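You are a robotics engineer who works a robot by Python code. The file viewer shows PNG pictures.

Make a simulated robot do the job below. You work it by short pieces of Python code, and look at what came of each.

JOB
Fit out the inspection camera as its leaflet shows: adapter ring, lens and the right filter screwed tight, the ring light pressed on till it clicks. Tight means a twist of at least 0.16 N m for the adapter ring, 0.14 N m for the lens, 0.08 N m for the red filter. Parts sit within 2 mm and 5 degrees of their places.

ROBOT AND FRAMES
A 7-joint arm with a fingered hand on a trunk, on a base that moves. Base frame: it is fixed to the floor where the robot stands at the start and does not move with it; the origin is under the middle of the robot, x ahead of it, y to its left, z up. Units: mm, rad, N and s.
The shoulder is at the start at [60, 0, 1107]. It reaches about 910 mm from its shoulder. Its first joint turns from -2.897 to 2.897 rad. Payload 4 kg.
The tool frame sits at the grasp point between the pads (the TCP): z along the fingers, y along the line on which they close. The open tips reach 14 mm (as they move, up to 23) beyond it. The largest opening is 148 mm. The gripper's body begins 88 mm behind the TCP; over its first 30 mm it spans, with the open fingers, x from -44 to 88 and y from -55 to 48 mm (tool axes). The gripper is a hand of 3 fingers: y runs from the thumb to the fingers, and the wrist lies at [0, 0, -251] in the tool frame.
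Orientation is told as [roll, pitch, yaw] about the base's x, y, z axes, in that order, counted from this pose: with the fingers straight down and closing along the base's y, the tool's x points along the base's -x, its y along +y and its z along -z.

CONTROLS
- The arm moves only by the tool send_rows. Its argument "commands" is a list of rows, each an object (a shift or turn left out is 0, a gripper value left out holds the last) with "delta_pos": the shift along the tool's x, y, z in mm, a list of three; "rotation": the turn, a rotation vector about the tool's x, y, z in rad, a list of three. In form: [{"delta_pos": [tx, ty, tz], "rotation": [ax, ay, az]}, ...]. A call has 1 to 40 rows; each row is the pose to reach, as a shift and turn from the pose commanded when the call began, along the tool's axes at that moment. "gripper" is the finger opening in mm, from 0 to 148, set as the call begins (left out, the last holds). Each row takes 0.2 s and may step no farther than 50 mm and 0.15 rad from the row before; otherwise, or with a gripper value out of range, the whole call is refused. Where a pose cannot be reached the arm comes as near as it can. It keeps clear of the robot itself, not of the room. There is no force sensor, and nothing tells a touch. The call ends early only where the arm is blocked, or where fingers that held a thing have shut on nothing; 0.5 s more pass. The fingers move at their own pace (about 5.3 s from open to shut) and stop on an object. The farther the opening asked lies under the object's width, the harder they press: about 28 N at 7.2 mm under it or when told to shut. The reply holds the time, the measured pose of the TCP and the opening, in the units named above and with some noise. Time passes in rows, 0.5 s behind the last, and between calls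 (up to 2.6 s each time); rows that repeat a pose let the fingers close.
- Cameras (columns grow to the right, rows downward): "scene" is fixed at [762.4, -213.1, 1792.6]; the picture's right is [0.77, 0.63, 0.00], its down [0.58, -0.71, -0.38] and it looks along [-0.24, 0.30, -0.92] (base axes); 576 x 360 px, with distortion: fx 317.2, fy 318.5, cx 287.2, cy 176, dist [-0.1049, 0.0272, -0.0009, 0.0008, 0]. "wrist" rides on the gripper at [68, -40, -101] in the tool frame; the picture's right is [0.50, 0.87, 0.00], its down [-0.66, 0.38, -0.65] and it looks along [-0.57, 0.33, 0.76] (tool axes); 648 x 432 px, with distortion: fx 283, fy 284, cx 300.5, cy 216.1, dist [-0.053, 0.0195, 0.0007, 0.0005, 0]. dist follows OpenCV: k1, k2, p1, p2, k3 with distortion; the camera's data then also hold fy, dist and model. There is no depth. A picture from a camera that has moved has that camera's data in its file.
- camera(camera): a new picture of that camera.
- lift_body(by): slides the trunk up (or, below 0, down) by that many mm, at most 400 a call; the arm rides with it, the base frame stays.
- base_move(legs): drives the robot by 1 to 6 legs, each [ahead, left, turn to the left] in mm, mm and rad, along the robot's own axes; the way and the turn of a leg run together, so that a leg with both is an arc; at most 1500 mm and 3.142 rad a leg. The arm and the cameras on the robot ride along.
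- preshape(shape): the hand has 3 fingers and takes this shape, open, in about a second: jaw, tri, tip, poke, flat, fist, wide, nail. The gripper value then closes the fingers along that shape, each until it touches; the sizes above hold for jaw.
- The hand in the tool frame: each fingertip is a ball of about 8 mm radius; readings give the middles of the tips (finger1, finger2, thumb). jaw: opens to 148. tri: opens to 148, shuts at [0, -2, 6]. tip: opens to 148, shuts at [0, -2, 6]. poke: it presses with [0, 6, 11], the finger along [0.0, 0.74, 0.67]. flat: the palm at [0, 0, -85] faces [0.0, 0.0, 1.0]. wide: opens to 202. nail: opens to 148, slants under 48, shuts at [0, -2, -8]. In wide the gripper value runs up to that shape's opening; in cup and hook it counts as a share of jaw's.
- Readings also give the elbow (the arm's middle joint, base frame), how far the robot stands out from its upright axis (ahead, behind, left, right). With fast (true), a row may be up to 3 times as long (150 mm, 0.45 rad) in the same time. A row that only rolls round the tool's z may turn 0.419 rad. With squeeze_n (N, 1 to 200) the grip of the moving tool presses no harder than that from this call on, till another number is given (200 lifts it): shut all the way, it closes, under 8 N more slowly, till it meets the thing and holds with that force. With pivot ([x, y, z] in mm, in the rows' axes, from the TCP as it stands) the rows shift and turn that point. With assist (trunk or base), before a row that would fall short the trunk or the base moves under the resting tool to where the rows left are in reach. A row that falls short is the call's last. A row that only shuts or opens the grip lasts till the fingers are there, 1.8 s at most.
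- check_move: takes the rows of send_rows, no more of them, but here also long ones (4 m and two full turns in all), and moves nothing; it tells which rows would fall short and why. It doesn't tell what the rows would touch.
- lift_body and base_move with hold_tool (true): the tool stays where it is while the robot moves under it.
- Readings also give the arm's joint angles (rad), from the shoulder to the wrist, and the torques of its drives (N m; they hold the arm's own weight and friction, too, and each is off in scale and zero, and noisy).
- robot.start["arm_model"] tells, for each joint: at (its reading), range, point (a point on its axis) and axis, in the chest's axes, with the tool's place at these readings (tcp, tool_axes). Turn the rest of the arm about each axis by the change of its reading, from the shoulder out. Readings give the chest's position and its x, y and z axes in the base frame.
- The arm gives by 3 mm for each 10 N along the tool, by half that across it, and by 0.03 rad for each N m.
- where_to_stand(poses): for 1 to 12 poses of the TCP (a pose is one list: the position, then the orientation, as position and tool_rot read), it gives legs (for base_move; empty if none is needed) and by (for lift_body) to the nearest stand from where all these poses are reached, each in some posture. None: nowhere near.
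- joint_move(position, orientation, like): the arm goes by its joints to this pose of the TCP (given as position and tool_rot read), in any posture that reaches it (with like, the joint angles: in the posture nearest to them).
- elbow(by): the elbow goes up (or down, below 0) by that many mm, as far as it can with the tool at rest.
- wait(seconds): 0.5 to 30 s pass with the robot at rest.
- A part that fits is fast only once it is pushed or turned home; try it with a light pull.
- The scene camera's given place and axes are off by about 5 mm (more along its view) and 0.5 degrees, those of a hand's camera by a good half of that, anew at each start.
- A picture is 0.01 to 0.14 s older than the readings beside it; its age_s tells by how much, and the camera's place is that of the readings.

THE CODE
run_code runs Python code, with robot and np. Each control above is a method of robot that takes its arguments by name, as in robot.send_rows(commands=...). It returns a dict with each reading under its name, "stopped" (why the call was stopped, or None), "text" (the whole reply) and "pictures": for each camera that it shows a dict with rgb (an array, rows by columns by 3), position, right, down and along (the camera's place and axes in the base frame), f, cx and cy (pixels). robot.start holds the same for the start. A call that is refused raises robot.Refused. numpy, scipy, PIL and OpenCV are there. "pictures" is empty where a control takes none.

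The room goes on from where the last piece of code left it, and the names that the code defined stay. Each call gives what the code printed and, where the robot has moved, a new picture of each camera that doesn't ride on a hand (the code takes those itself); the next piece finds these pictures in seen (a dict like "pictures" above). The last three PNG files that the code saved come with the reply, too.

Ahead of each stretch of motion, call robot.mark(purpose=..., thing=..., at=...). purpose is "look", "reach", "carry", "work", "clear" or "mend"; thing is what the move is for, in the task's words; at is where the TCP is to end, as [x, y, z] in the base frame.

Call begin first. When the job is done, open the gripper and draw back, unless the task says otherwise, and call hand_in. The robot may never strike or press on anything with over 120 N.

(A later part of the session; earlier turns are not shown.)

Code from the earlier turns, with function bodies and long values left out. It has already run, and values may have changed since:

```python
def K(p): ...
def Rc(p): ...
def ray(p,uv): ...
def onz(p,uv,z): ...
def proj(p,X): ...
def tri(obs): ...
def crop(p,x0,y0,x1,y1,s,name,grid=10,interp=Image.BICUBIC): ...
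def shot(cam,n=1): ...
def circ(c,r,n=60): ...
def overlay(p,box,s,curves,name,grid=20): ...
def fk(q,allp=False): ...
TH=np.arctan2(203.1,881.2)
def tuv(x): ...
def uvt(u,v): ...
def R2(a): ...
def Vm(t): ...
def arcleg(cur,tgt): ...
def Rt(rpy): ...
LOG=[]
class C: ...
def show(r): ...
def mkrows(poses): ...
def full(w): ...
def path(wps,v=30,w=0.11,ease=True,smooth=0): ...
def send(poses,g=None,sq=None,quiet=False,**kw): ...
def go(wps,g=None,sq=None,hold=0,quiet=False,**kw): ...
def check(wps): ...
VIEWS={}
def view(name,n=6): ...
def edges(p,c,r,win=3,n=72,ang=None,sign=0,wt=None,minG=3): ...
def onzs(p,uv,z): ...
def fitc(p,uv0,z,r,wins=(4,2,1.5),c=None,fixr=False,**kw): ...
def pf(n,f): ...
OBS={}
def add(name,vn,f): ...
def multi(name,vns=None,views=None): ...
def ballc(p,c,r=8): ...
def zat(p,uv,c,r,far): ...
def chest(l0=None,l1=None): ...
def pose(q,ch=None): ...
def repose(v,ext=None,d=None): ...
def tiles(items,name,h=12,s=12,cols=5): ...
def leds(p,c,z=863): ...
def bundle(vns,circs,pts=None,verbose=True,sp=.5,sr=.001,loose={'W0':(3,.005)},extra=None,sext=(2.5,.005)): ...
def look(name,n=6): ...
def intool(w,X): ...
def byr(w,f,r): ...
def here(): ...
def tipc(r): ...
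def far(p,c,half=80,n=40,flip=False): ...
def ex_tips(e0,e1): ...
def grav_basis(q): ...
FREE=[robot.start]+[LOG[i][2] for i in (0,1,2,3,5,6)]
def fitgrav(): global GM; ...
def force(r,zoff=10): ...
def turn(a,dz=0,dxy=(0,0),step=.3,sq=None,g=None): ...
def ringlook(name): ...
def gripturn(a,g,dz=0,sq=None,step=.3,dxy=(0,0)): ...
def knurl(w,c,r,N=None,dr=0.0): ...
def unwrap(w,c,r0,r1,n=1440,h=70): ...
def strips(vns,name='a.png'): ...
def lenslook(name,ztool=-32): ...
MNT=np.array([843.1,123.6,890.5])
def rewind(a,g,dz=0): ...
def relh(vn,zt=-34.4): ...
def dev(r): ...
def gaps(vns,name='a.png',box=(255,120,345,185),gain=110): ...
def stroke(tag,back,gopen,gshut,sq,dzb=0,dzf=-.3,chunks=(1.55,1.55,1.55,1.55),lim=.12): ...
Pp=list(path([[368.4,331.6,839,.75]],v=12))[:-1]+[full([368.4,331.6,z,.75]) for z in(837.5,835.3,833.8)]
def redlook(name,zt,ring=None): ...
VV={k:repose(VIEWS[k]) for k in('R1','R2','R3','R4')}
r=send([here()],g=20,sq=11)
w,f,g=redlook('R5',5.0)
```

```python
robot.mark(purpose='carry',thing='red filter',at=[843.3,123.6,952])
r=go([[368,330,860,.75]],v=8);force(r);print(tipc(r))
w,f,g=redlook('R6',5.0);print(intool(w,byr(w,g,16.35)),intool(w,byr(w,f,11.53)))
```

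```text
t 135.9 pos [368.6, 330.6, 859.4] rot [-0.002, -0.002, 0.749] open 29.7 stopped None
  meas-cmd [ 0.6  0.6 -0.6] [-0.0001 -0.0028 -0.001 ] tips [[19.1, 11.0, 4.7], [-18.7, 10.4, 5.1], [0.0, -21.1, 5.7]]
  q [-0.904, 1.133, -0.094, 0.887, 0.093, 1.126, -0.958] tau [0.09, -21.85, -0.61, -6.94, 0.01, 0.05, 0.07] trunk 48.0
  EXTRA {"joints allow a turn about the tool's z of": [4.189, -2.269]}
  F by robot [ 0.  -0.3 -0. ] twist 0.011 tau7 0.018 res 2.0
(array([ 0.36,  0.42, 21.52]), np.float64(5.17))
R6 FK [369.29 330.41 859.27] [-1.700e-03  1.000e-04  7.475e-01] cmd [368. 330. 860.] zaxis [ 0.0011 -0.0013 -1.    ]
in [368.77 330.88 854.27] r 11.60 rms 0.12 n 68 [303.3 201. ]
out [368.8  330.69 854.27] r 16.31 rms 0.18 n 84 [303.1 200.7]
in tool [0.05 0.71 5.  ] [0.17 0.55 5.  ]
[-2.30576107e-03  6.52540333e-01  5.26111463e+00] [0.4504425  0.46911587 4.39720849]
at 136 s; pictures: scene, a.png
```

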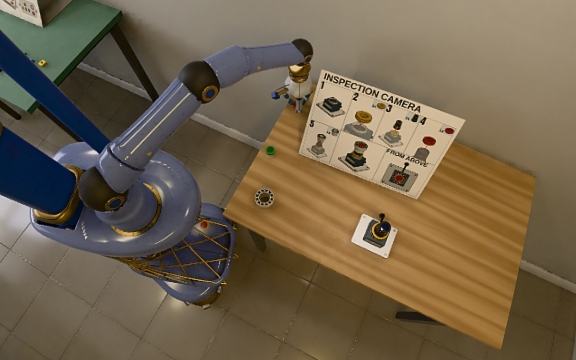

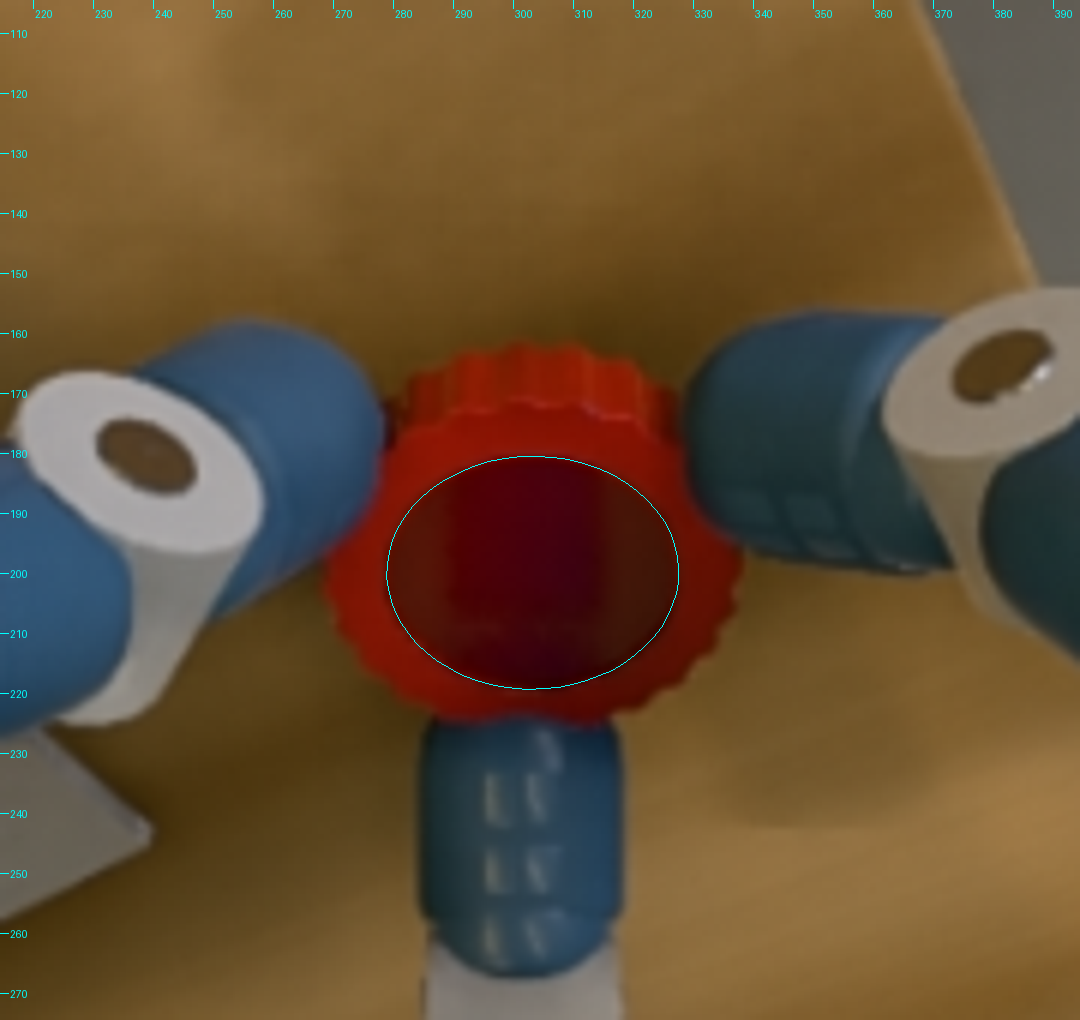

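```python
r=go([[*uvt(34,410),880,.75],[*uvt(36,310),895,.78],[*uvt(90,235),905,.95],[*uvt(180,200),915,1.25]],v=26,smooth=2);force(r);FREE.append(r)
w,f,g=redlook('R7',5.0)
ca=r['chest axes'][0];leg=arcleg([*r['chest position'][:2],np.arctan2(ca[1],ca[0])],[*uvt(45,-300),TH+np.radians(84)]);print(leg)
assert abs(intool(w,f['c'])[0])<.8
r=robot.base_move(legs=[leg[0]],hold_tool=True);print(r['text'])
C.last=r;LOG.append((C.p.copy(),C.rpy.copy(),{k:v for k,v in r.items() if k not in('pictures','text')}));C.l0=len(LOG)-1
print(tuv(r['chest position']))
w,f,g=redlook('R8',5.0);crop(w,0,0,648,432,2,'b.png',grid=50)
```

```text
t 139.8 pos [559.6, 110.2, 914.1] rot [0.002, 0.002, 1.249] open 29.7 stopped None
  meas-cmd [-0.9  1.4 -0.9] [-0.0013  0.0025 -0.001 ] tips [[20.6, 10.7, 6.5], [-18.6, 11.0, 5.3], [0.0, -21.1, 5.7]]
  q [-0.408, 0.644, -0.024, 1.656, 0.017, 0.843, -1.906] tau [0.58, -16.77, -0.36, -6.33, -0.1, -0.06, 0.02] trunk 48.0
  EXTRA {"joints allow a turn about the tool's z of": [5.585, -1.92]}
  F by robot [ 0.7 -0.2  0.3] twist -0.032 tau7 -0.032 res 1.9
R7 FK [561.28 109.04 915.3 ] [-0.0014  0.0017  1.2492] cmd [560.5 108.8 915. ] zaxis [ 8.0e-04 -2.1e-03 -1.0e+00]
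in [560.33 108.85 910.3 ] r 11.53 rms 0.12 n 71 [304.  200.5]
out [560.51 108.89 910.3 ] r 16.27 rms 0.20 n 86 [303.6 200.5]
in tool [0.47 0.85 5.  ] [0.38 0.68 5.  ]
([68.0527208870501, -355.3981616413102, 1.1559039339945705], np.float64(290.96189071496485), np.float64(338.0))
time: 149.6
position: [561.0, 108.3, 915.7]
tool_rot: [-0.004, 0.004, 1.251]
opening: 29.5
shape: jaw
fingertips: [[18.9, 10.8, 5.8], [-18.9, 9.6, 4.3], [-0.6, -21.1, 4.4]]
joint angles: [-0.072, 0.579, -0.319, 1.813, 0.239, 0.791, -1.497]
joint torques: [0.41, -15.86, -1.54, -5.3, -0.06, -0.08, 0.04]
elbow: [505.0, -138.1, 1370.7]
trunk travel left (down, up): [-542.0, 48.0]
robot x, y, heading: [542.1, -409.9, 1.7]
stands out: [576.0, 304.0, 329.0, 299.0]
chest position: [543.7, -409.3, 1106.5]
chest axes: [[-0.1216, 0.9926, -0.0002], [-0.9926, -0.1216, -0.0002], [-0.0002, 0.0002, 1.0]]
[  47.28037243 -301.11143516]
R8 FK [561.8  109.25 915.67] [-0.0043  0.0026  1.2508] cmd [560.5 108.8 915. ] zaxis [ 0.0032 -0.0039 -1.    ]
in [561.31 109.12 910.67] r 11.61 rms 0.10 n 69 [303.  200.5]
out [561.37 109.16 910.67] r 16.27 rms 0.19 n 84 [302.9 200.5]
in tool [0.27 0.44 5.  ] [0.21 0.4  5.  ]
at 150 s; pictures: scene, a.png, b.png
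```

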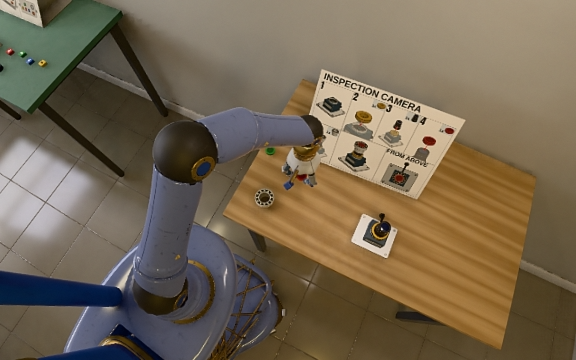

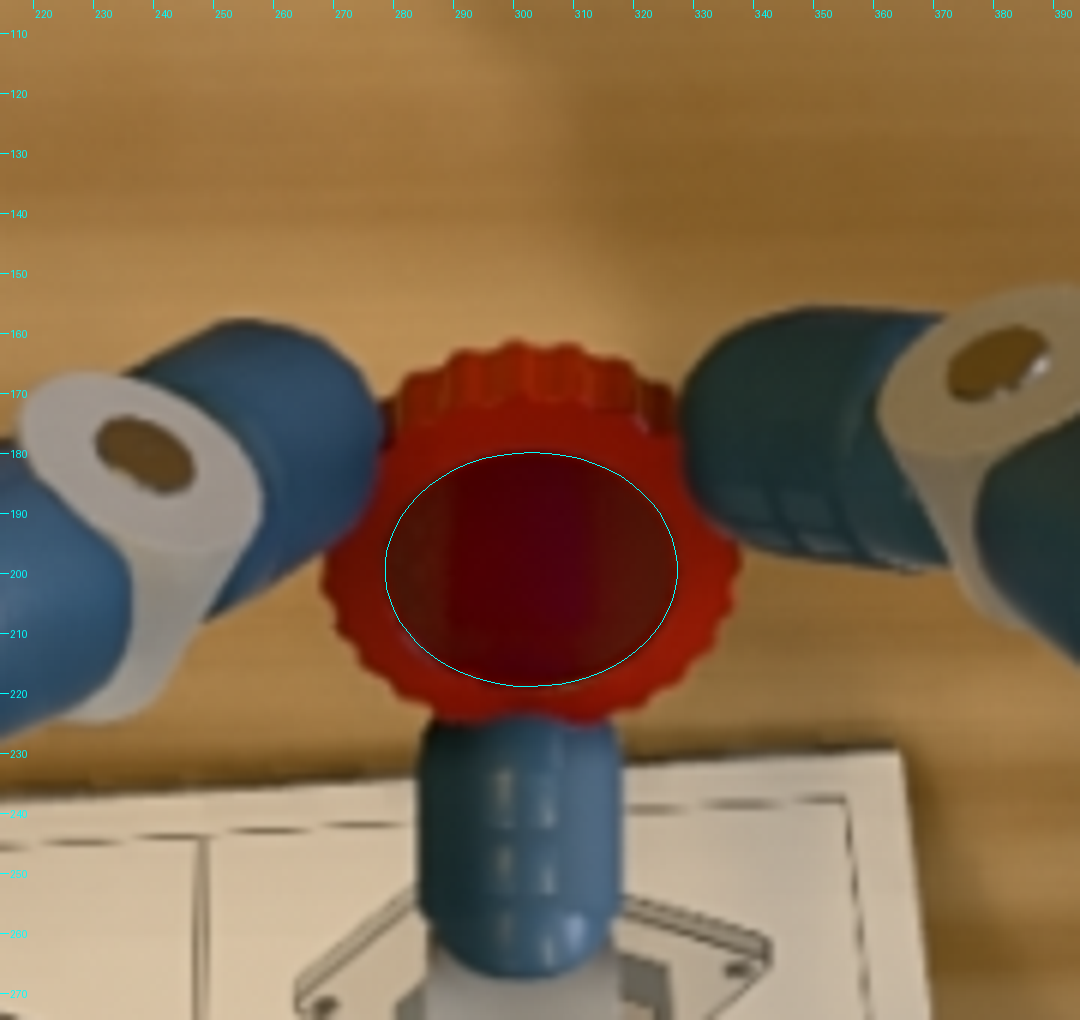

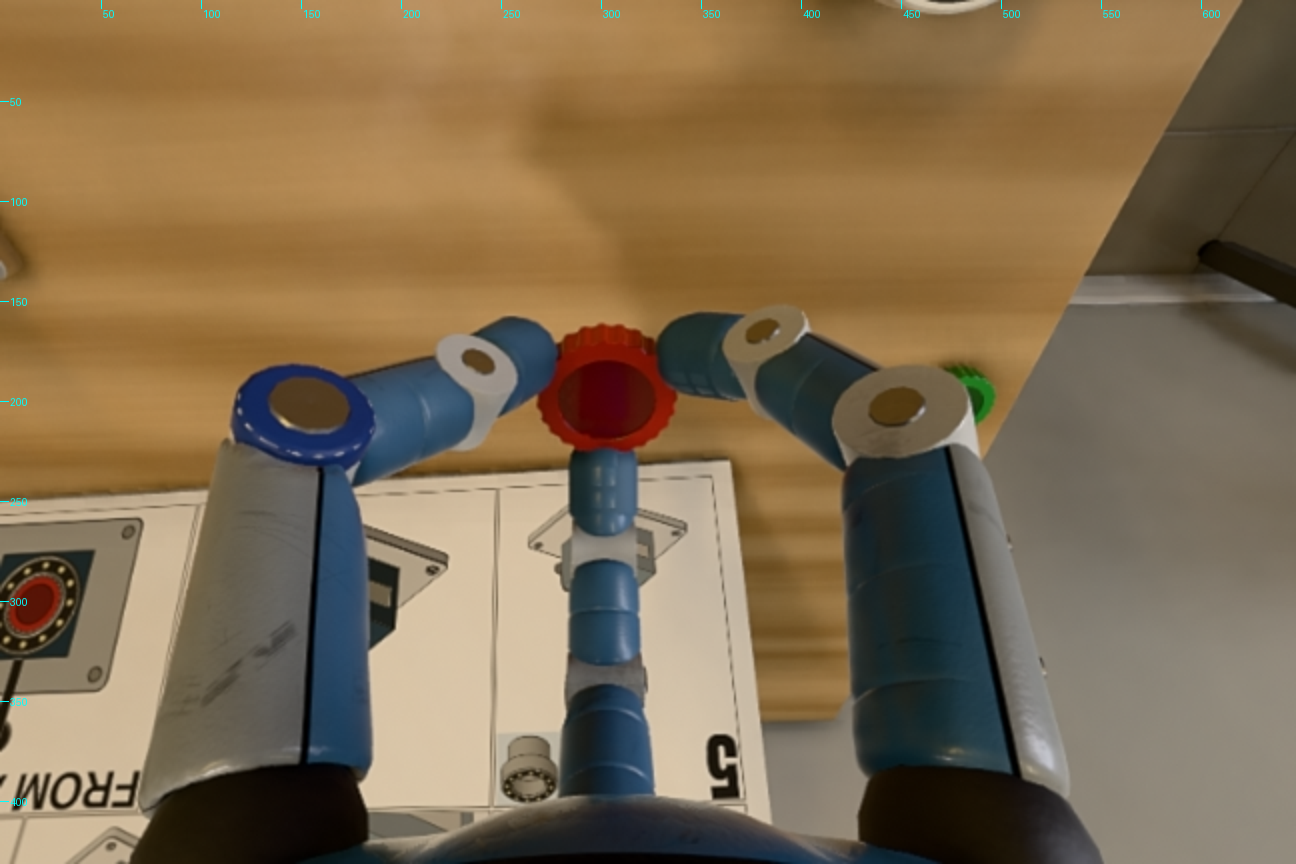

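```python
C.p=np.array([561.3,108.7,915.5]);C.rpy=np.array([0,0,1.25])
r=go([[720,116,972,1.7],[825,123,982,2.08],[843.3,123.6,975,2.12],[843.3,123.6,961,2.12]],v=24,smooth=1);force(r);FREE.append(r)
w,f,g=redlook('R9',5.0,[(circ([843.2,123.6,938.5],16.46),'lime')])
crop(w,180,50,420,230,6,'b.png',grid=10)
```

```text
t 153.2 pos [842.7, 125.3, 961.0] rot [0.0, 0.007, 2.116] open 29.5 stopped None
  meas-cmd [-0.6  1.7  0. ] [-0.006  -0.0036 -0.004 ] tips [[18.9, 10.8, 5.8], [-18.6, 10.2, 5.5], [-0.2, -21.2, 4.6]]
  q [0.604, 0.771, -0.155, 1.267, 0.112, 1.114, -2.759] tau [-0.36, -19.96, -1.11, -6.39, -0.03, -0.1, 0.09] trunk 48.0
  EXTRA {"joints allow a turn about the tool's z of": [6.283, -0.698]}
  F by robot [ 0.1 -0.1 -0. ] twist 0.028 tau7 0.038 res 1.4
R9 FK [844.73 123.7  961.31] [-1.4000e-03  7.6000e-03  2.1153e+00] cmd [843.3 123.6 961. ] zaxis [ 0.0051 -0.0058 -1.    ]
in [844.18 123.32 956.31] r 11.57 rms 0.09 n 71 [303.2 201.1]
out [844.39 123.38 956.31] r 16.25 rms 0.20 n 84 [302.8 200.8]
in tool [0.   0.67 5.  ] [0.06 0.46 5.  ]
at 153 s; pictures: scene, a.png, b.png
```

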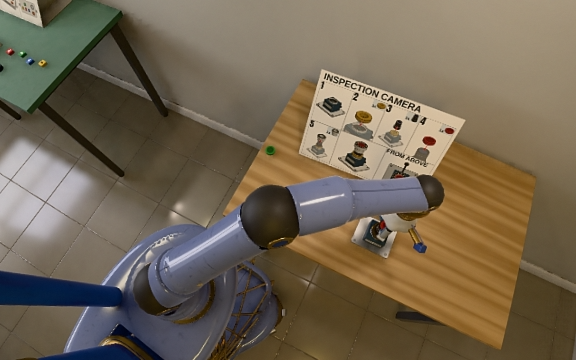

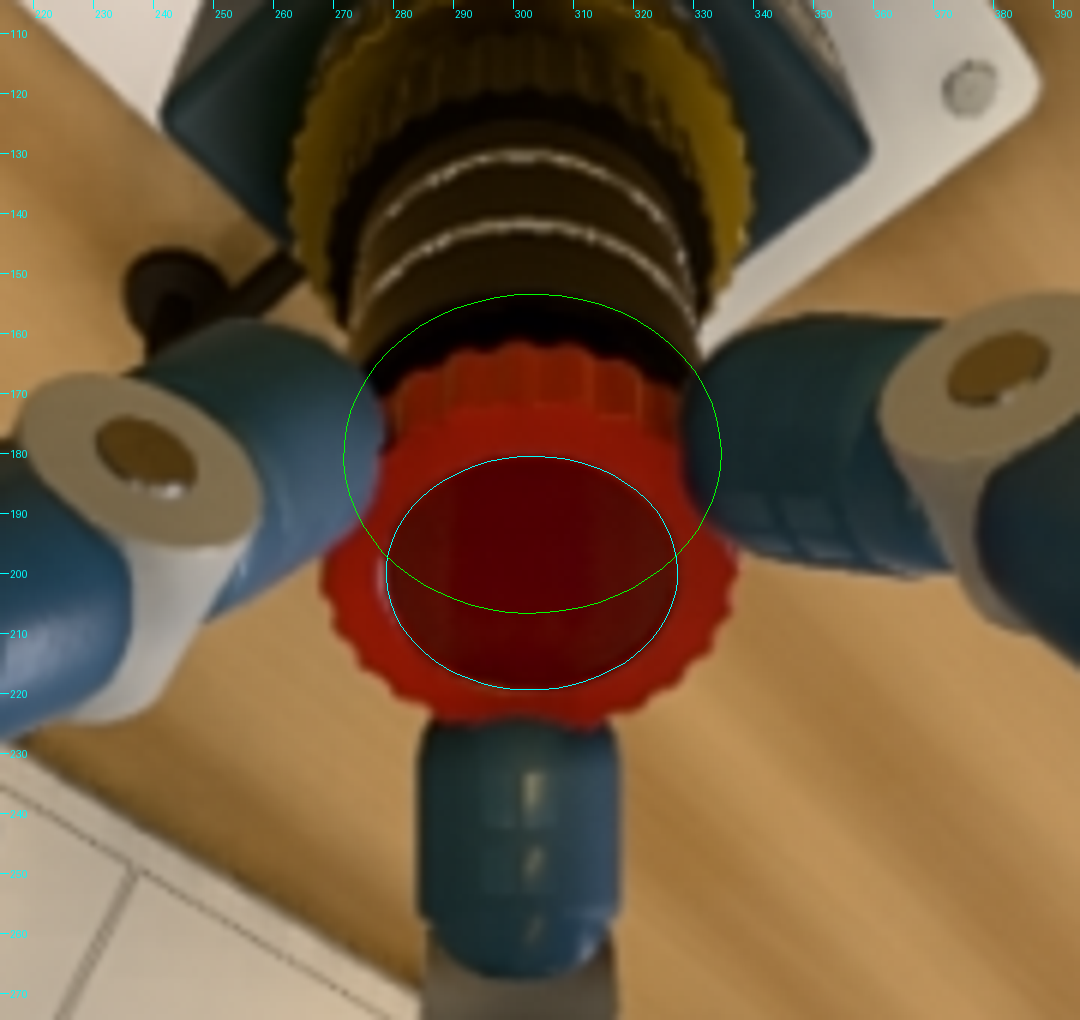

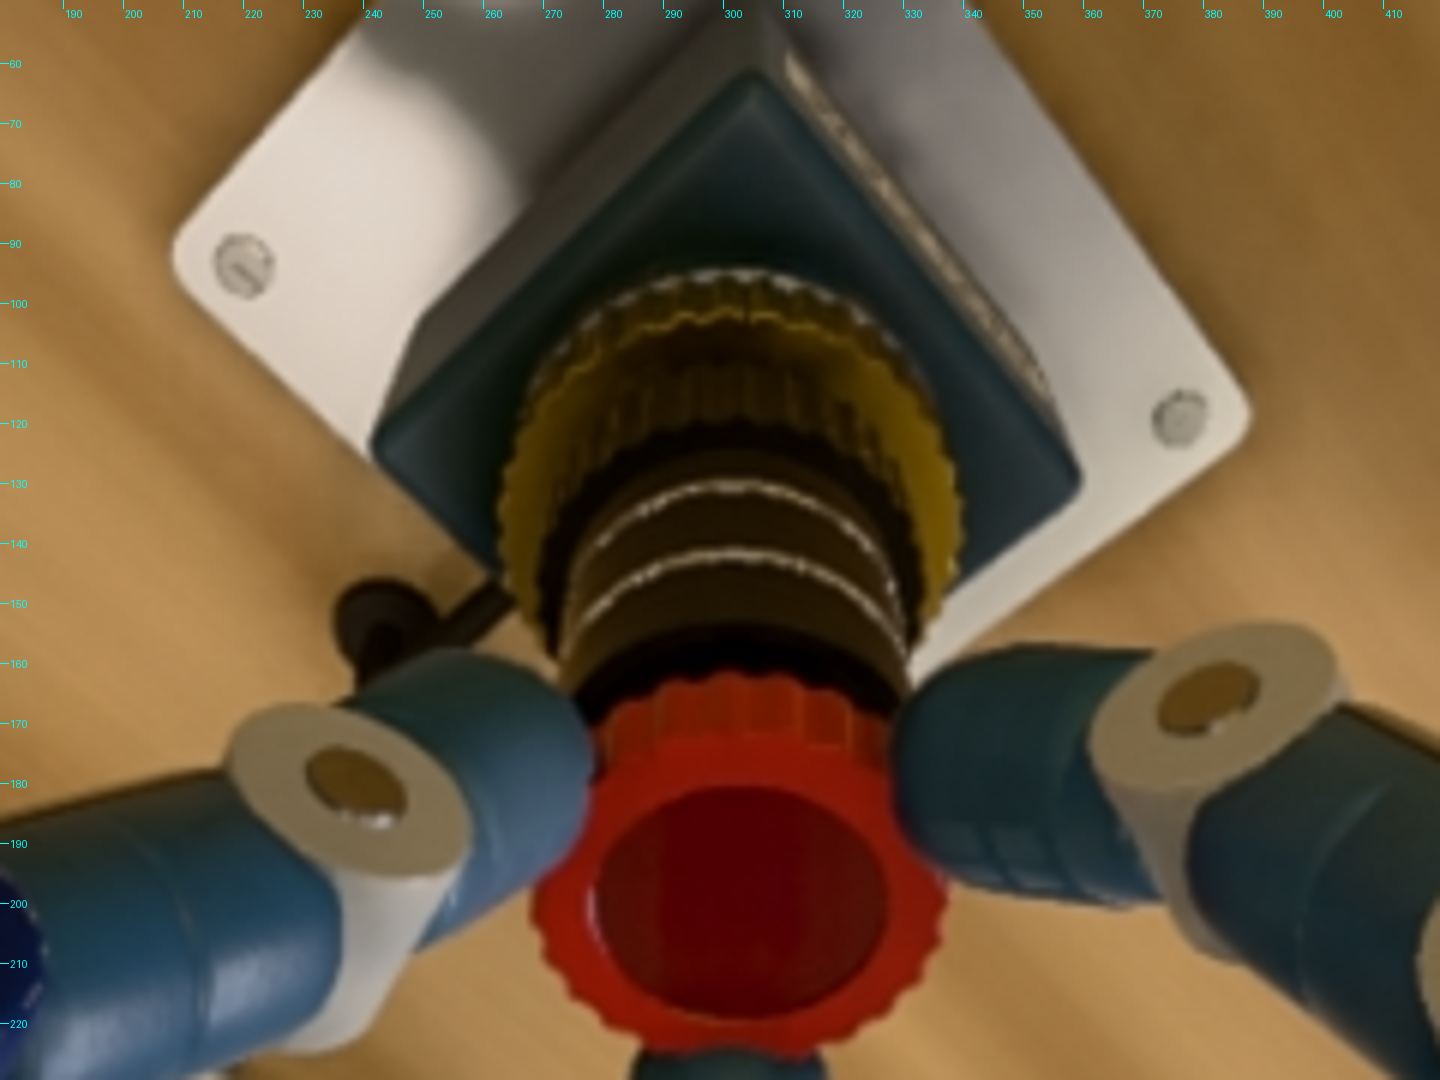

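```python
a=onz(w,(220,93.7),829.6);b=onz(w,(376,119.2),829.6);print((a+b)/2,np.linalg.norm(a-b))
h=fitc(w,None,938.5,16.3,c=MNT,ang=far(w,MNT,55,flip=True),sign=1,wins=(2,1.5),fixr=True,minG=2);pf('lens top',h)
h=fitc(w,None,879.2,25.2,c=MNT,ang=far(w,MNT,45,flip=True),sign=-1,wins=(2,1.5),fixr=True);pf('collar',h)
print('filter',f['c'],g['c'])
```

```text
[845.60632036 123.83539282 829.6       ] 129.98302542275218
lens top [844.13 124.12 938.5 ] r 16.30 rms 0.12 n 32 [301.5 181.1]
collar [843.92 122.94 879.2 ] r 25.20 rms 0.18 n 14 [302.7 132.9]
filter [844.18265078 123.32026737 956.31468703] [844.38848028 123.37571444 956.31468703]
at 153 s; pictures: none, as the robot has not moved
```

```python
r=go([[843.2,124.1,957,2.12],[843.2,124.1,950.2,2.12]],v=2.8,ease=False);force(r);print(tipc(r))
w,f,g=redlook('R10',5.0,[(circ([843.8,123.8,938.5],16.46),'lime')])
gaps(['R9','R10'],'b.png',box=(255,130,345,195))
```

```text
t 154.2 pos [840.8, 124.0, 952.8] rot [-0.003, 0.008, 2.114] open 29.4 stopped None
  meas-cmd [-2.4 -0.1  2.6] [-0.0053 -0.0067 -0.006 ] tips [[18.9, 10.8, 5.8], [-18.6, 10.2, 5.5], [-0.2, -21.2, 4.6]]
  q [0.604, 0.782, -0.152, 1.274, 0.112, 1.094, -2.758] tau [-0.11, -17.14, -0.43, -5.32, 0.06, -0.22, 0.06] trunk 48.0
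  EXTRA {"joints allow a turn about the tool's z of": [6.283, -0.698]}
  F by robot [ 0.   0.6 -4.8] twist -0.005 tau7 0.008 res 0.6
(array([ 0.31,  0.19, 21.4 ]), np.float64(5.3))
R10 FK [844.43 124.67 952.94] [-0.0032  0.0068  2.1158] cmd [843.2 124.1 950.2] zaxis [ 0.0063 -0.0041 -1.    ]
in [843.27 124.37 947.94] r 11.60 rms 0.09 n 71 [303.7 202. ]
out [843.47 124.45 947.94] r 16.34 rms 0.19 n 82 [303.3 201.8]
in tool [-0.38  1.17  4.99] [-0.35  0.95  4.99]
at 154 s; pictures: scene, a.png, b.png
```

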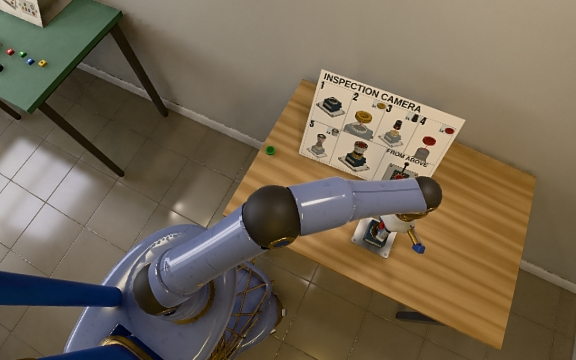

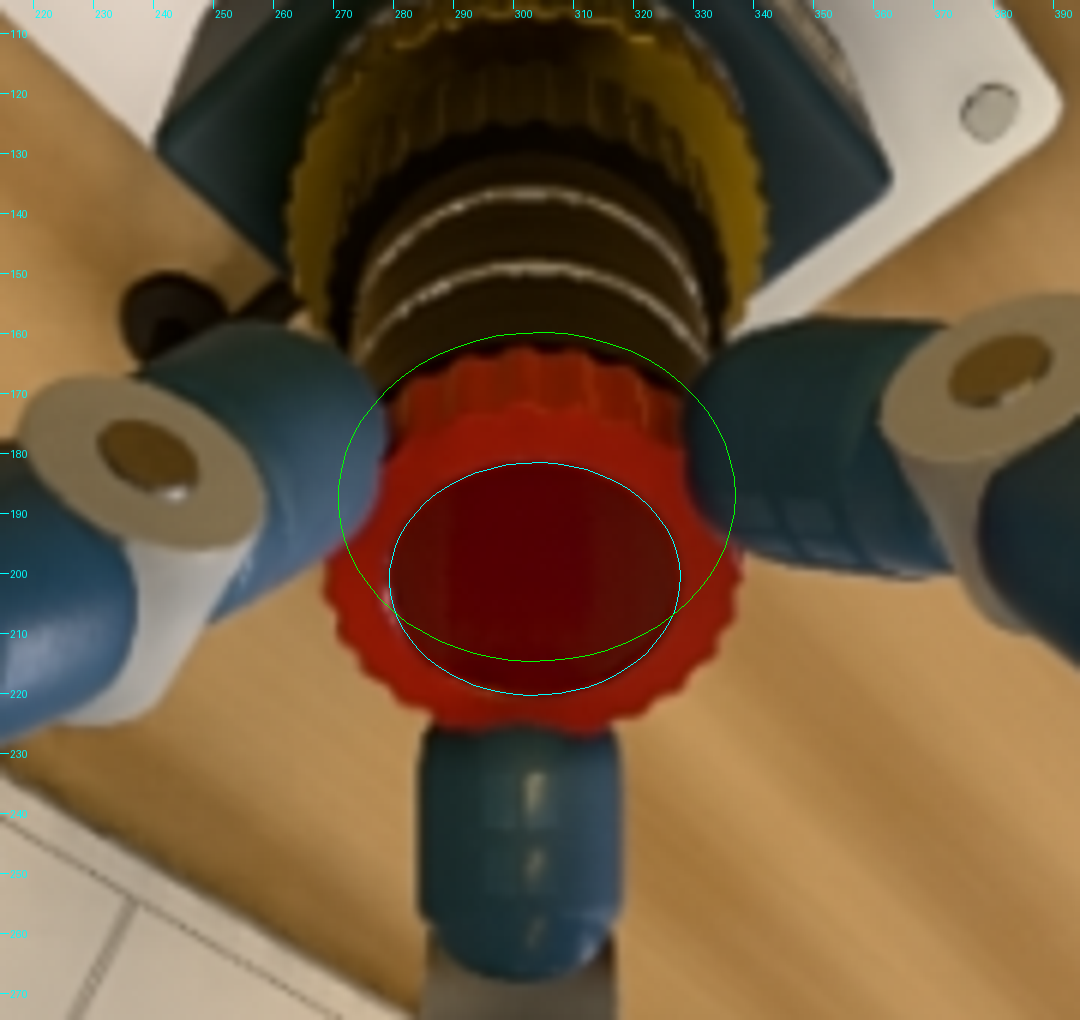

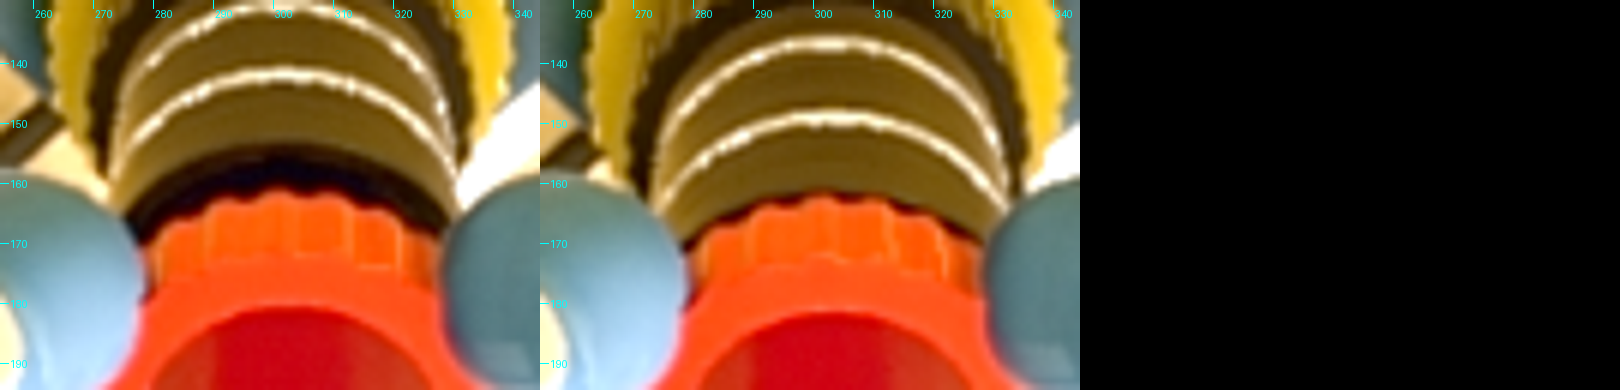

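```python
robot.mark(purpose='work',thing='red filter',at=[843.3,123.8,950])
names=['R10']
for i,a in enumerate((3.1,3.05)):
    r=turn(a,step=.32);names.append('Ra%d'%i);w,f,g=redlook(names[-1],4.5);print(dev(r))
    if force(r)[3]>.11 or dev(r).mean()>3: break
gaps(names,'b.png',box=(255,130,345,195))
```

```text
t 156.6 pos [842.1, 122.9, 952.4] rot [0.004, -0.005, -0.975] open 29.5 stopped None
  meas-cmd [-1.1 -1.2  2.2] [-0.0019 -0.0061  0.005 ] tips [[18.7, 10.2, 4.7], [-18.6, 10.2, 5.5], [0.4, -22.0, 6.5]]
  q [0.246, 0.923, -0.817, 1.281, 0.665, 1.21, 0.01] tau [-0.54, -17.21, -4.11, -4.69, 0.29, -0.19, 0.03] trunk 48.0
  EXTRA {"joints allow a turn about the tool's z of": [3.142, -3.84]}
  F by robot [-0.   0.8 -3.6] twist -0.009 tau7 -0.022 res 1.6
  tips (array([ 0.05, -0.5 , 21.5 ]), np.float64(5.57))
Ra0 FK [843.87 123.93 952.36] [ 0.0028 -0.0045 -0.9748] cmd [843.2 124.1 950.2] zaxis [ 0.0049 -0.0022 -1.    ]
in [844.38 123.85 947.86] r 11.62 rms 0.09 n 68 [302.2 201.9]
out [844.06 124.03 947.86] r 16.34 rms 0.20 n 84 [302.3 201.3]
in tool [-0.33  0.36  4.5 ] [-0.01  0.2   4.5 ]
[ 0.5 -0.5]
  F by robot [-0.   0.8 -3.6] twist -0.009 tau7 -0.022 res 1.6
t 159.0 pos [844.1, 124.0, 951.7] rot [-0.001, 0.001, 2.252] open 29.3 stopped None
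  meas-cmd [ 0.9 -0.1  1.5] [-0.0001 -0.0014 -0.0012] tips [[18.7, 10.6, 4.2], [-18.9, 11.2, 5.5], [-0.8, -21.9, 4.7]]
  q [0.094, 1.159, -1.272, 1.274, 1.084, 1.429, 2.883] tau [0.77, -17.2, -6.39, -3.5, 0.19, -0.51, 0.06] trunk 48.0
  EXTRA {"joints allow a turn about the tool's z of": [0.175, -6.283]}
  F by robot [ 1.4  1.3 -3.5] twist -0.002 tau7 0.008 res 1.5
  tips (array([-0.28, -0.11, 21.79]), np.float64(4.8))
Ra1 FK [843.95 124.95 952.01] [-2.0000e-04  1.9000e-03  2.2519e+00] cmd [843.2 124.1 950.2] zaxis [ 0.0013 -0.0013 -1.    ]
in [843.07 124.37 947.51] r 11.58 rms 0.08 n 67 [303.7 202.2]
out [843.41 124.47 947.51] r 16.31 rms 0.19 n 83 [303.3 201.7]
in tool [-0.12  1.05  4.5 ] [0.03 0.72 4.5 ]
[0.2 0.2]
  F by robot [ 1.4  1.3 -3.5] twist -0.002 tau7 0.008 res 1.5
at 159 s; pictures: scene, a.png, b.png
```

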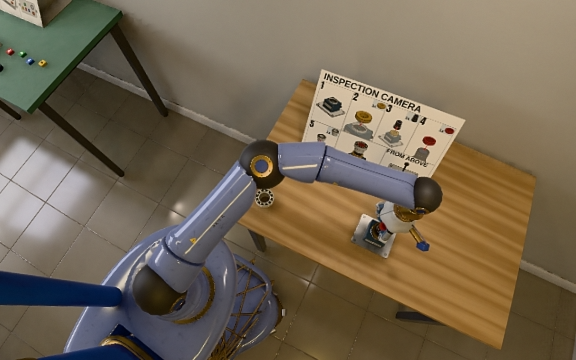

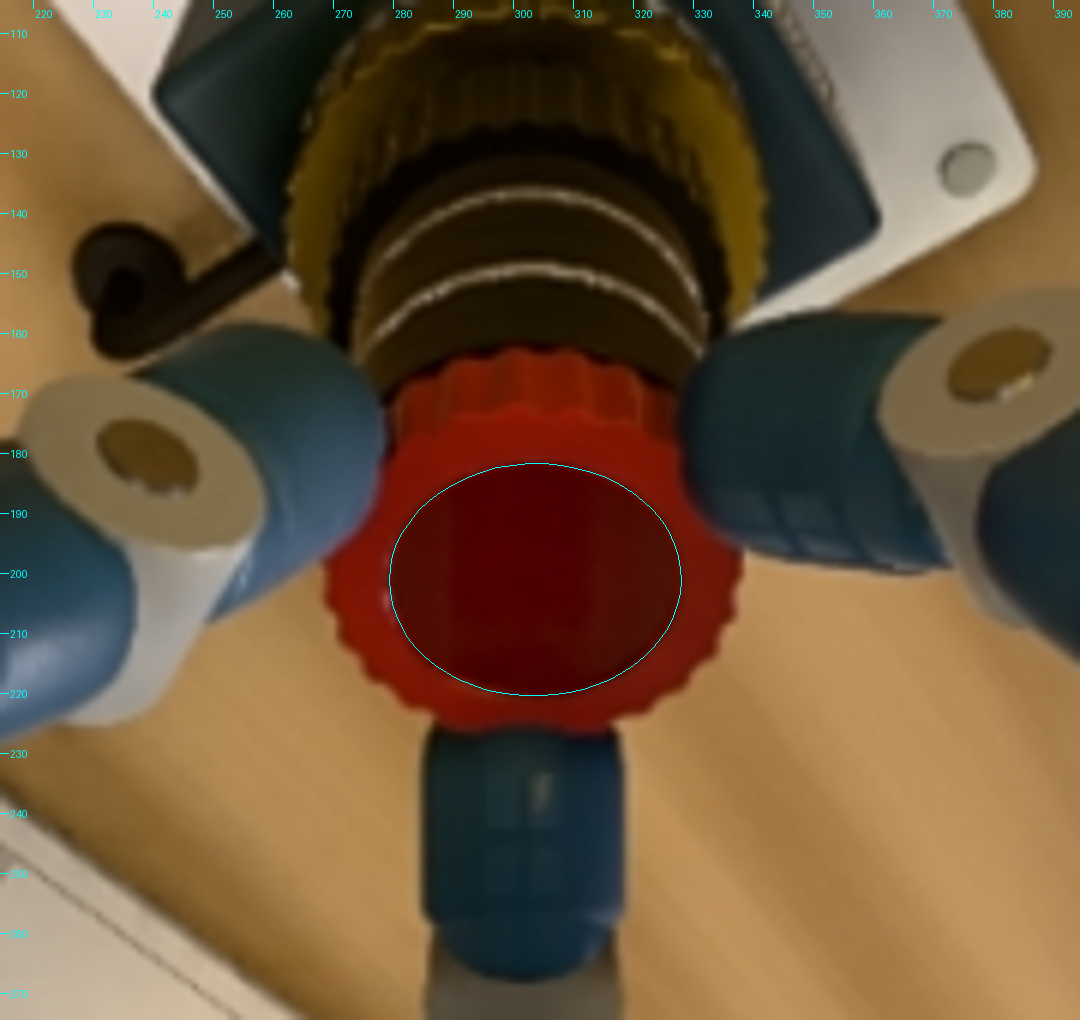

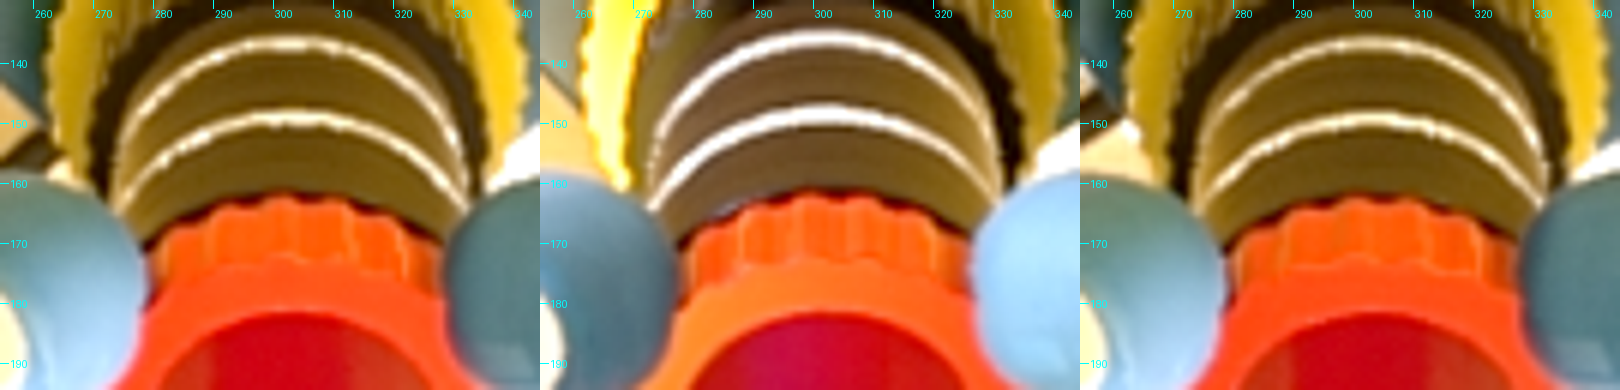

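```python
r,names=stroke('Rb',6.15,41,20,10,dzb=1.1,dzf=-.4,chunks=(.9,1.3,1.4,1.3,1.25),lim=.11);gaps(names,'b.png',box=(255,130,345,195))
```

```text
t 163.6 pos [842.9, 124.3, 953.0] rot [-0.001, 0.005, 2.124] open 41.2 stopped None
  meas-cmd [-0.3  0.2  1.7] [-0.0037 -0.0035  0.004 ] tips [[23.5, 13.8, 5.8], [-24.6, 14.2, 6.2], [0.0, -28.5, 5.8]]
  q [0.59, 0.784, -0.18, 1.274, 0.136, 1.096, -2.782] tau [-0.06, -19.84, -1.19, -6.23, 0.09, -0.14, 0.13] trunk 48.0
  EXTRA {"joints allow a turn about the tool's z of": [6.283, -0.698]}
  F by robot [ 0.1  0.1 -0.5] twist 0.081 tau7 0.078 res 1.0
Rb0 FK [845.   124.01 952.99] [-0.0022  0.0056  2.1229] cmd [843.2 124.1 951.3] zaxis [ 0.0048 -0.0036 -1.    ]
t 165.7 pos [842.3, 125.1, 952.2] rot [0.0, 0.002, 1.218] open 30.2 stopped None
  meas-cmd [-0.9  1.   1.3] [-0.0019  0.0007 -0.002 ] tips [[19.9, 10.8, 5.3], [-18.6, 11.4, 5.0], [-0.2, -22.0, 4.8]]
  q [0.492, 0.805, -0.351, 1.272, 0.278, 1.114, -1.962] tau [-0.74, -18.62, -1.53, -6.58, 0.11, 0.02, 0.04] trunk 48.0
  EXTRA {"joints allow a turn about the tool's z of": [5.411, -1.571]}
  F by robot [-0.7  0.4 -0.6] twist -0.036 tau7 -0.012 res 1.9
  tips (array([ 0.48,  0.14, 22.15]), np.float64(5.03))
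Rb1 FK [844.25 124.42 952.48] [-1.1000e-03  2.4000e-03  1.2172e+00] cmd [843.2 124.1 950.9] zaxis [ 2.0e-04 -2.7e-03 -1.0e+00]
dev [0.6 0.6]
  F by robot [-0.7  0.4 -0.6] twist -0.036 tau7 -0.012 res 1.9
t 167.3 pos [842.6, 124.6, 952.0] rot [-0.006, -0.003, -0.085] open 30.2 stopped None
  meas-cmd [-0.6  0.5  1.1] [-0.0062 -0.0025 -0.005 ] tips [[18.4, 10.7, 5.1], [-18.1, 8.9, 5.3], [-0.2, -22.0, 4.8]]
  q [0.346, 0.862, -0.618, 1.276, 0.496, 1.157, -0.789] tau [0.06, -18.71, -3.46, -5.95, 0.09, -0.16, 0.06] trunk 48.0
  EXTRA {"joints allow a turn about the tool's z of": [4.014, -2.967]}
  F by robot [ 0.2  0.4 -0.9] twist 0.007 tau7 0.008 res 0.7
  tips (array([ 0.68, -0.86, 21.16]), np.float64(5.07))
Rb2 FK [844.42 123.62 951.22] [-0.004  -0.0029 -0.084 ] cmd [843.2 124.1 950.9] zaxis [ 0.0026 -0.0043 -1.    ]
dev [-0.1 -1.3]
  F by robot [ 0.2  0.4 -0.9] twist 0.007 tau7 0.008 res 0.7
t 168.6 pos [842.6, 124.6, 951.9] rot [-0.002, -0.004, -1.486] open 30.2 stopped None
  meas-cmd [-0.6  0.5  1. ] [-0.0042  0.0016 -0.006 ] tips [[18.4, 10.7, 5.1], [-19.2, 10.1, 4.3], [-0.2, -22.0, 4.8]]
  q [0.215, 0.965, -0.902, 1.272, 0.745, 1.25, 0.478] tau [-0.25, -18.44, -5.45, -5.88, 0.34, -0.58, 0.05] trunk 48.0
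  EXTRA {"joints allow a turn about the tool's z of": [2.618, -4.363]}
  F by robot [ 1.2  2.  -0.6] twist -0.001 tau7 -0.002 res 1.9
  tips (array([-0.23, -0.34, 21.66]), np.float64(4.73))
Rb3 FK [843.91 123.74 950.82] [-0.0021 -0.005  -1.4832] cmd [843.2 124.1 950.9] zaxis [-0.0017 -0.0052 -1.    ]
dev [-0.1 -0.9]
  F by robot [ 1.2  2.  -0.6] twist -0.001 tau7 -0.002 res 1.9
t 170.0 pos [842.0, 124.6, 951.9] rot [0.004, -0.003, -2.785] open 30.2 stopped None
  meas-cmd [-1.2  0.5  1. ] [-0.0048  0.0014 -0.005 ] tips [[18.4, 10.7, 5.1], [-19.2, 10.1, 4.3], [-0.2, -22.0, 4.8]]
  q [0.141, 1.063, -1.103, 1.272, 0.927, 1.34, 1.698] tau [-0.31, -18.77, -6.53, -4.81, 0.52, -0.64, 0.1] trunk 48.0
  EXTRA {"joints allow a turn about the tool's z of": [1.396, -5.585]}
  F by robot [ 1.2  2.4 -0.6] twist 0.058 tau7 0.048 res 1.7
  tips (array([-0.23, -0.34, 21.66]), np.float64(4.73))
Rb4 FK [843.42 123.79 950.78] [ 0.0043 -0.0041 -2.7866] cmd [843.2 124.1 950.9] zaxis [-0.0023 -0.0054 -1.    ]
dev [-0.1 -0.9]
  F by robot [ 1.2  2.4 -0.6] twist 0.058 tau7 0.048 res 1.7
t 171.2 pos [842.1, 125.3, 951.8] rot [0.002, 0.01, 2.251] open 30.2 stopped None
  meas-cmd [-1.1  1.2  0.9] [-0.009  -0.0047 -0.0022] tips [[19.6, 10.9, 4.9], [-18.6, 11.6, 4.8], [0.1, -20.9, 5.5]]
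  q [0.094, 1.164, -1.274, 1.269, 1.08, 1.433, 2.89] tau [0.81, -19.06, -7.83, -4.18, 0.13, -0.68, 0.1] trunk 48.0
  EXTRA {"joints allow a turn about the tool's z of": [0.175, -6.283]}
  F by robot [2.  1.5 0.7] twist 0.032 tau7 0.048 res 1.7
  tips (array([ 0.31,  0.85, 21.75]), np.float64(5.07))
Rb5 FK [843.35 124.09 950.97] [0.0038 0.0097 2.2491] cmd [843.2 124.1 950.9] zaxis [ 0.0031 -0.01   -0.9999]
dev [0.4 0.7]
  F by robot [2.  1.5 0.7] twist 0.032 tau7 0.048 res 1.7
at 171 s; pictures: scene, b.png
```

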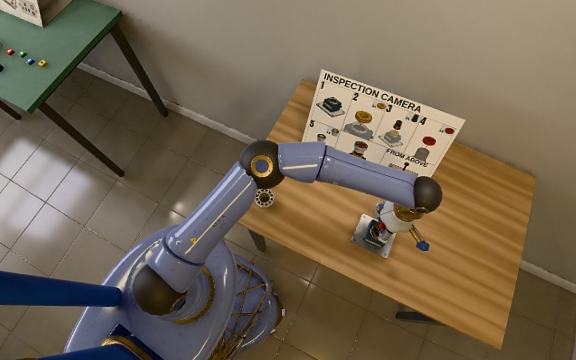

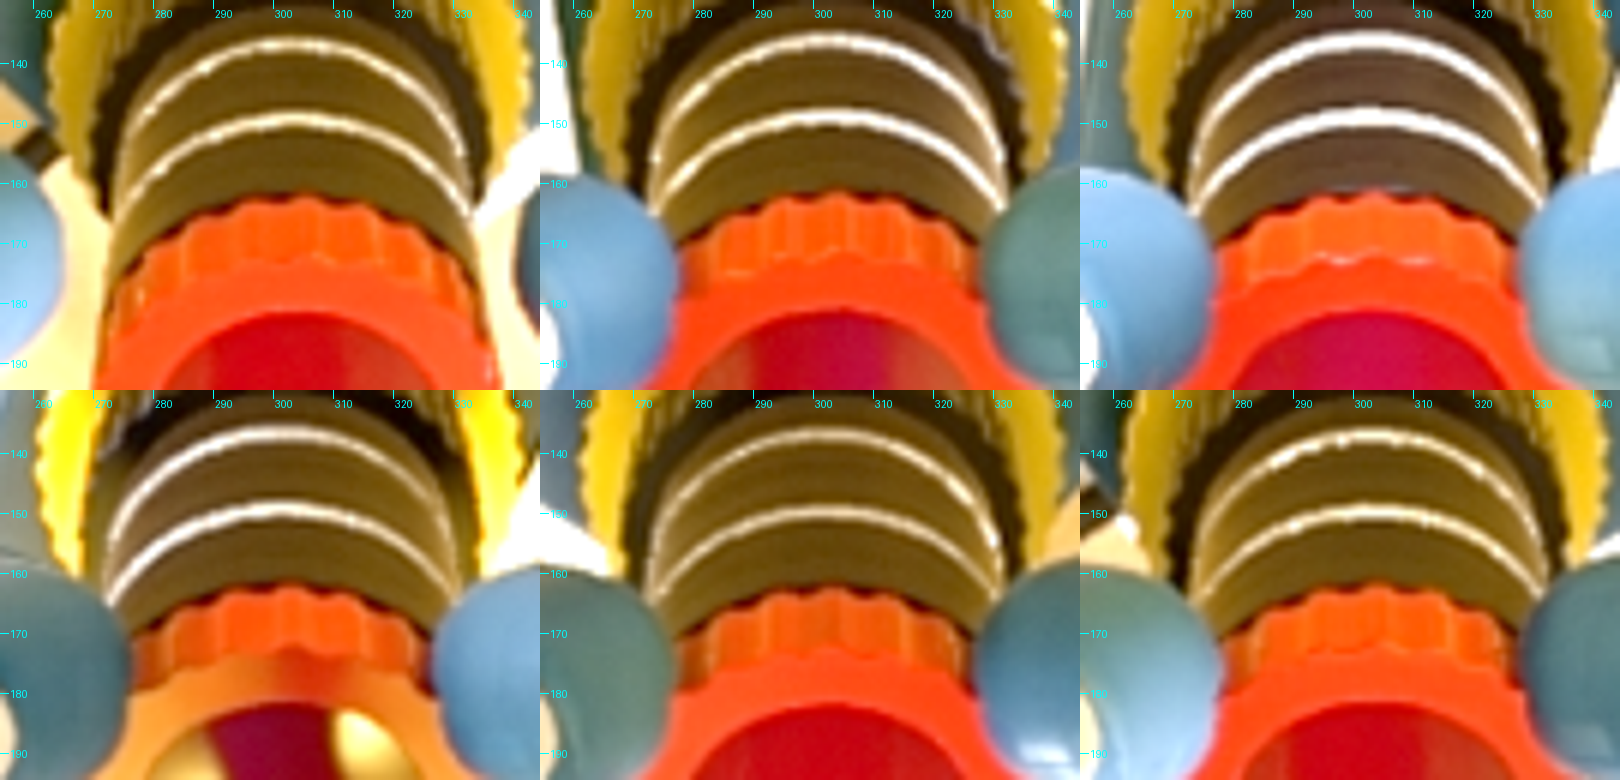

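```python
r,names=stroke('Rc',6.15,41,20,10,dzb=0,dzf=0,chunks=(.9,1.3,1.4,1.3,1.25),lim=.11);gaps(names,'b.png',box=(255,130,345,195))
```

```text
t 175.8 pos [844.2, 124.3, 950.8] rot [-0.003, 0.006, 2.122] open 40.5 stopped None
  meas-cmd [ 1.   0.2 -0.1] [-0.0035 -0.0057  0.002 ] tips [[23.8, 13.8, 6.1], [-24.0, 13.9, 6.1], [-0.2, -28.6, 5.8]]
  q [0.588, 0.787, -0.18, 1.274, 0.134, 1.093, -2.779] tau [-0.39, -19.32, -1.07, -6.31, -0.05, -0.14, 0.06] trunk 48.0
  EXTRA {"joints allow a turn about the tool's z of": [6.283, -0.698]}
  F by robot [ 0.1  0.1 -0.9] twist -0.009 tau7 0.008 res 1.1
Rc0 FK [844.21 124.36 951.34] [-0.003   0.0077  2.1228] cmd [843.2 124.1 950.9] zaxis [ 0.0066 -0.005  -1.    ]
t 178.3 pos [843.9, 124.2, 950.8] rot [-0.004, 0.005, 1.218] open 28.5 stopped None
  meas-cmd [ 0.7  0.1 -0.1] [-0.0061 -0.002  -0.002 ] tips [[19.7, 10.6, 6.0], [-19.0, 11.2, 6.4], [0.0, -21.5, 6.2]]
  q [0.49, 0.81, -0.351, 1.267, 0.274, 1.117, -1.958] tau [-1.6, -21.9, -1.43, -8.52, 0.55, -0.38, 0.11] trunk 48.0
  EXTRA {"joints allow a turn about the tool's z of": [5.411, -1.571]}
  F by robot [-0.9  2.6  4.1] twist 0.041 tau7 0.058 res 1.5
  tips (array([ 0.19,  0.48, 21.98]), np.float64(6.2))
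Rc1 FK [843.55 124.69 951.29] [-0.0044  0.0069  1.2183] cmd [843.2 124.1 950.9] zaxis [ 0.0018 -0.008  -1.    ]
dev [0.7 0.2]
  F by robot [-0.9  2.6  4.1] twist 0.041 tau7 0.058 res 1.5
t 179.6 pos [842.0, 124.4, 951.5] rot [-0.008, -0.002, -0.086] open 28.0 stopped None
  meas-cmd [-1.2  0.3  0.6] [-0.0081 -0.0013 -0.006 ] tips [[18.6, 10.6, 5.0], [-19.2, 9.6, 5.9], [0.0, -21.5, 6.2]]
  q [0.328, 0.874, -0.651, 1.272, 0.522, 1.171, -0.799] tau [-1.09, -22.12, -4.0, -8.47, 0.62, -0.45, 0.12] trunk 48.0
  EXTRA {"joints allow a turn about the tool's z of": [4.014, -2.967]}
  F by robot [-0.3  2.9  5.4] twist 0.064 tau7 0.068 res 1.3
  tips (array([-0.03, -0.04, 21.46]), np.float64(5.7))
Rc2 FK [843.04 123.64 951.  ] [-0.009  -0.0015 -0.0859] cmd [843.2 124.1 950.9] zaxis [ 7.0e-04 -9.1e-03 -1.0e+00]
dev [ 0.1 -1.3]
  F by robot [-0.3  2.9  5.4] twist 0.064 tau7 0.068 res 1.3
t 181.1 pos [843.3, 124.8, 951.8] rot [0.002, -0.007, -1.48] open 28.1 stopped None
  meas-cmd [0.1 0.7 0.9] [-0.0068 -0.0026  0.    ] tips [[18.2, 10.7, 5.3], [-19.6, 9.5, 6.4], [0.0, -21.5, 6.2]]
  q [0.209, 0.963, -0.904, 1.274, 0.74, 1.248, 0.48] tau [0.27, -21.73, -6.35, -7.58, 0.19, -0.53, 0.06] trunk 48.0
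  EXTRA {"joints allow a turn about the tool's z of": [2.618, -4.363]}
  F by robot [1.1 1.9 5.6] twist -0.011 tau7 0.008 res 1.6
  tips (array([-0.38, -0.04, 21.46]), np.float64(5.97))
Rc3 FK [842.72 124.11 951.75] [ 0.0026 -0.0077 -1.48  ] cmd [843.2 124.1 950.9] zaxis [ 0.0033 -0.0075 -1.    ]
dev [-0.2 -1.6]
  F by robot [1.1 1.9 5.6] twist -0.011 tau7 0.008 res 1.6
t 182.6 pos [843.6, 125.1, 951.7] rot [0.007, 0.003, -2.78] open 27.7 stopped None
  meas-cmd [0.4 1.  0.8] [-0.0055 -0.0053 -0.    ] tips [[19.5, 10.1, 6.2], [-19.1, 10.0, 7.0], [0.0, -21.5, 6.2]]
  q [0.129, 1.075, -1.129, 1.274, 0.946, 1.349, 1.686] tau [1.84, -21.03, -9.25, -4.77, -0.68, -0.37, 0.08] trunk 48.0
  EXTRA {"joints allow a turn about the tool's z of": [1.396, -5.585]}
  F by robot [ 2.4 -1.9  6.1] twist 0.022 tau7 0.028 res 1.3
  tips (array([ 0.23,  0.18, 21.68]), np.float64(6.47))
Rc4 FK [842.96 124.24 951.39] [ 7.0000e-03  4.0000e-04 -2.7811e+00] cmd [843.2 124.1 950.9] zaxis [ 0.0028 -0.0064 -1.    ]
dev [ 1.  -0.9]
  F by robot [ 2.4 -1.9  6.1] twist 0.022 tau7 0.028 res 1.3
t 183.9 pos [843.7, 124.3, 949.9] rot [0.0, 0.004, 2.25] open 28.1 stopped None
  meas-cmd [ 0.5  0.2 -1. ] [-0.0031 -0.0025 -0.0032] tips [[19.9, 9.7, 6.0], [-19.1, 10.0, 7.0], [0.0, -21.5, 6.2]]
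  q [0.091, 1.162, -1.274, 1.281, 1.086, 1.424, 2.882] tau [-0.1, -21.12, -7.94, -4.06, -0.1, 0.5, 0.1] trunk 48.0
  EXTRA {"joints allow a turn about the tool's z of": [0.175, -6.283]}
  F by robot [-1.9 -1.1  5.1] twist 0.031 tau7 0.048 res 1.3
  tips (array([ 0.33,  0.24, 21.74]), np.float64(6.4))
Rc5 FK [843.81 123.82 950.  ] [-1.6000e-03  4.7000e-03  2.2487e+00] cmd [843.2 124.1 950.9] zaxis [ 0.0042 -0.0026 -1.    ]
dev [ 1.5 -0.9]
  F by robot [-1.9 -1.1  5.1] twist 0.031 tau7 0.048 res 1.3
at 184 s; pictures: scene, b.png
```

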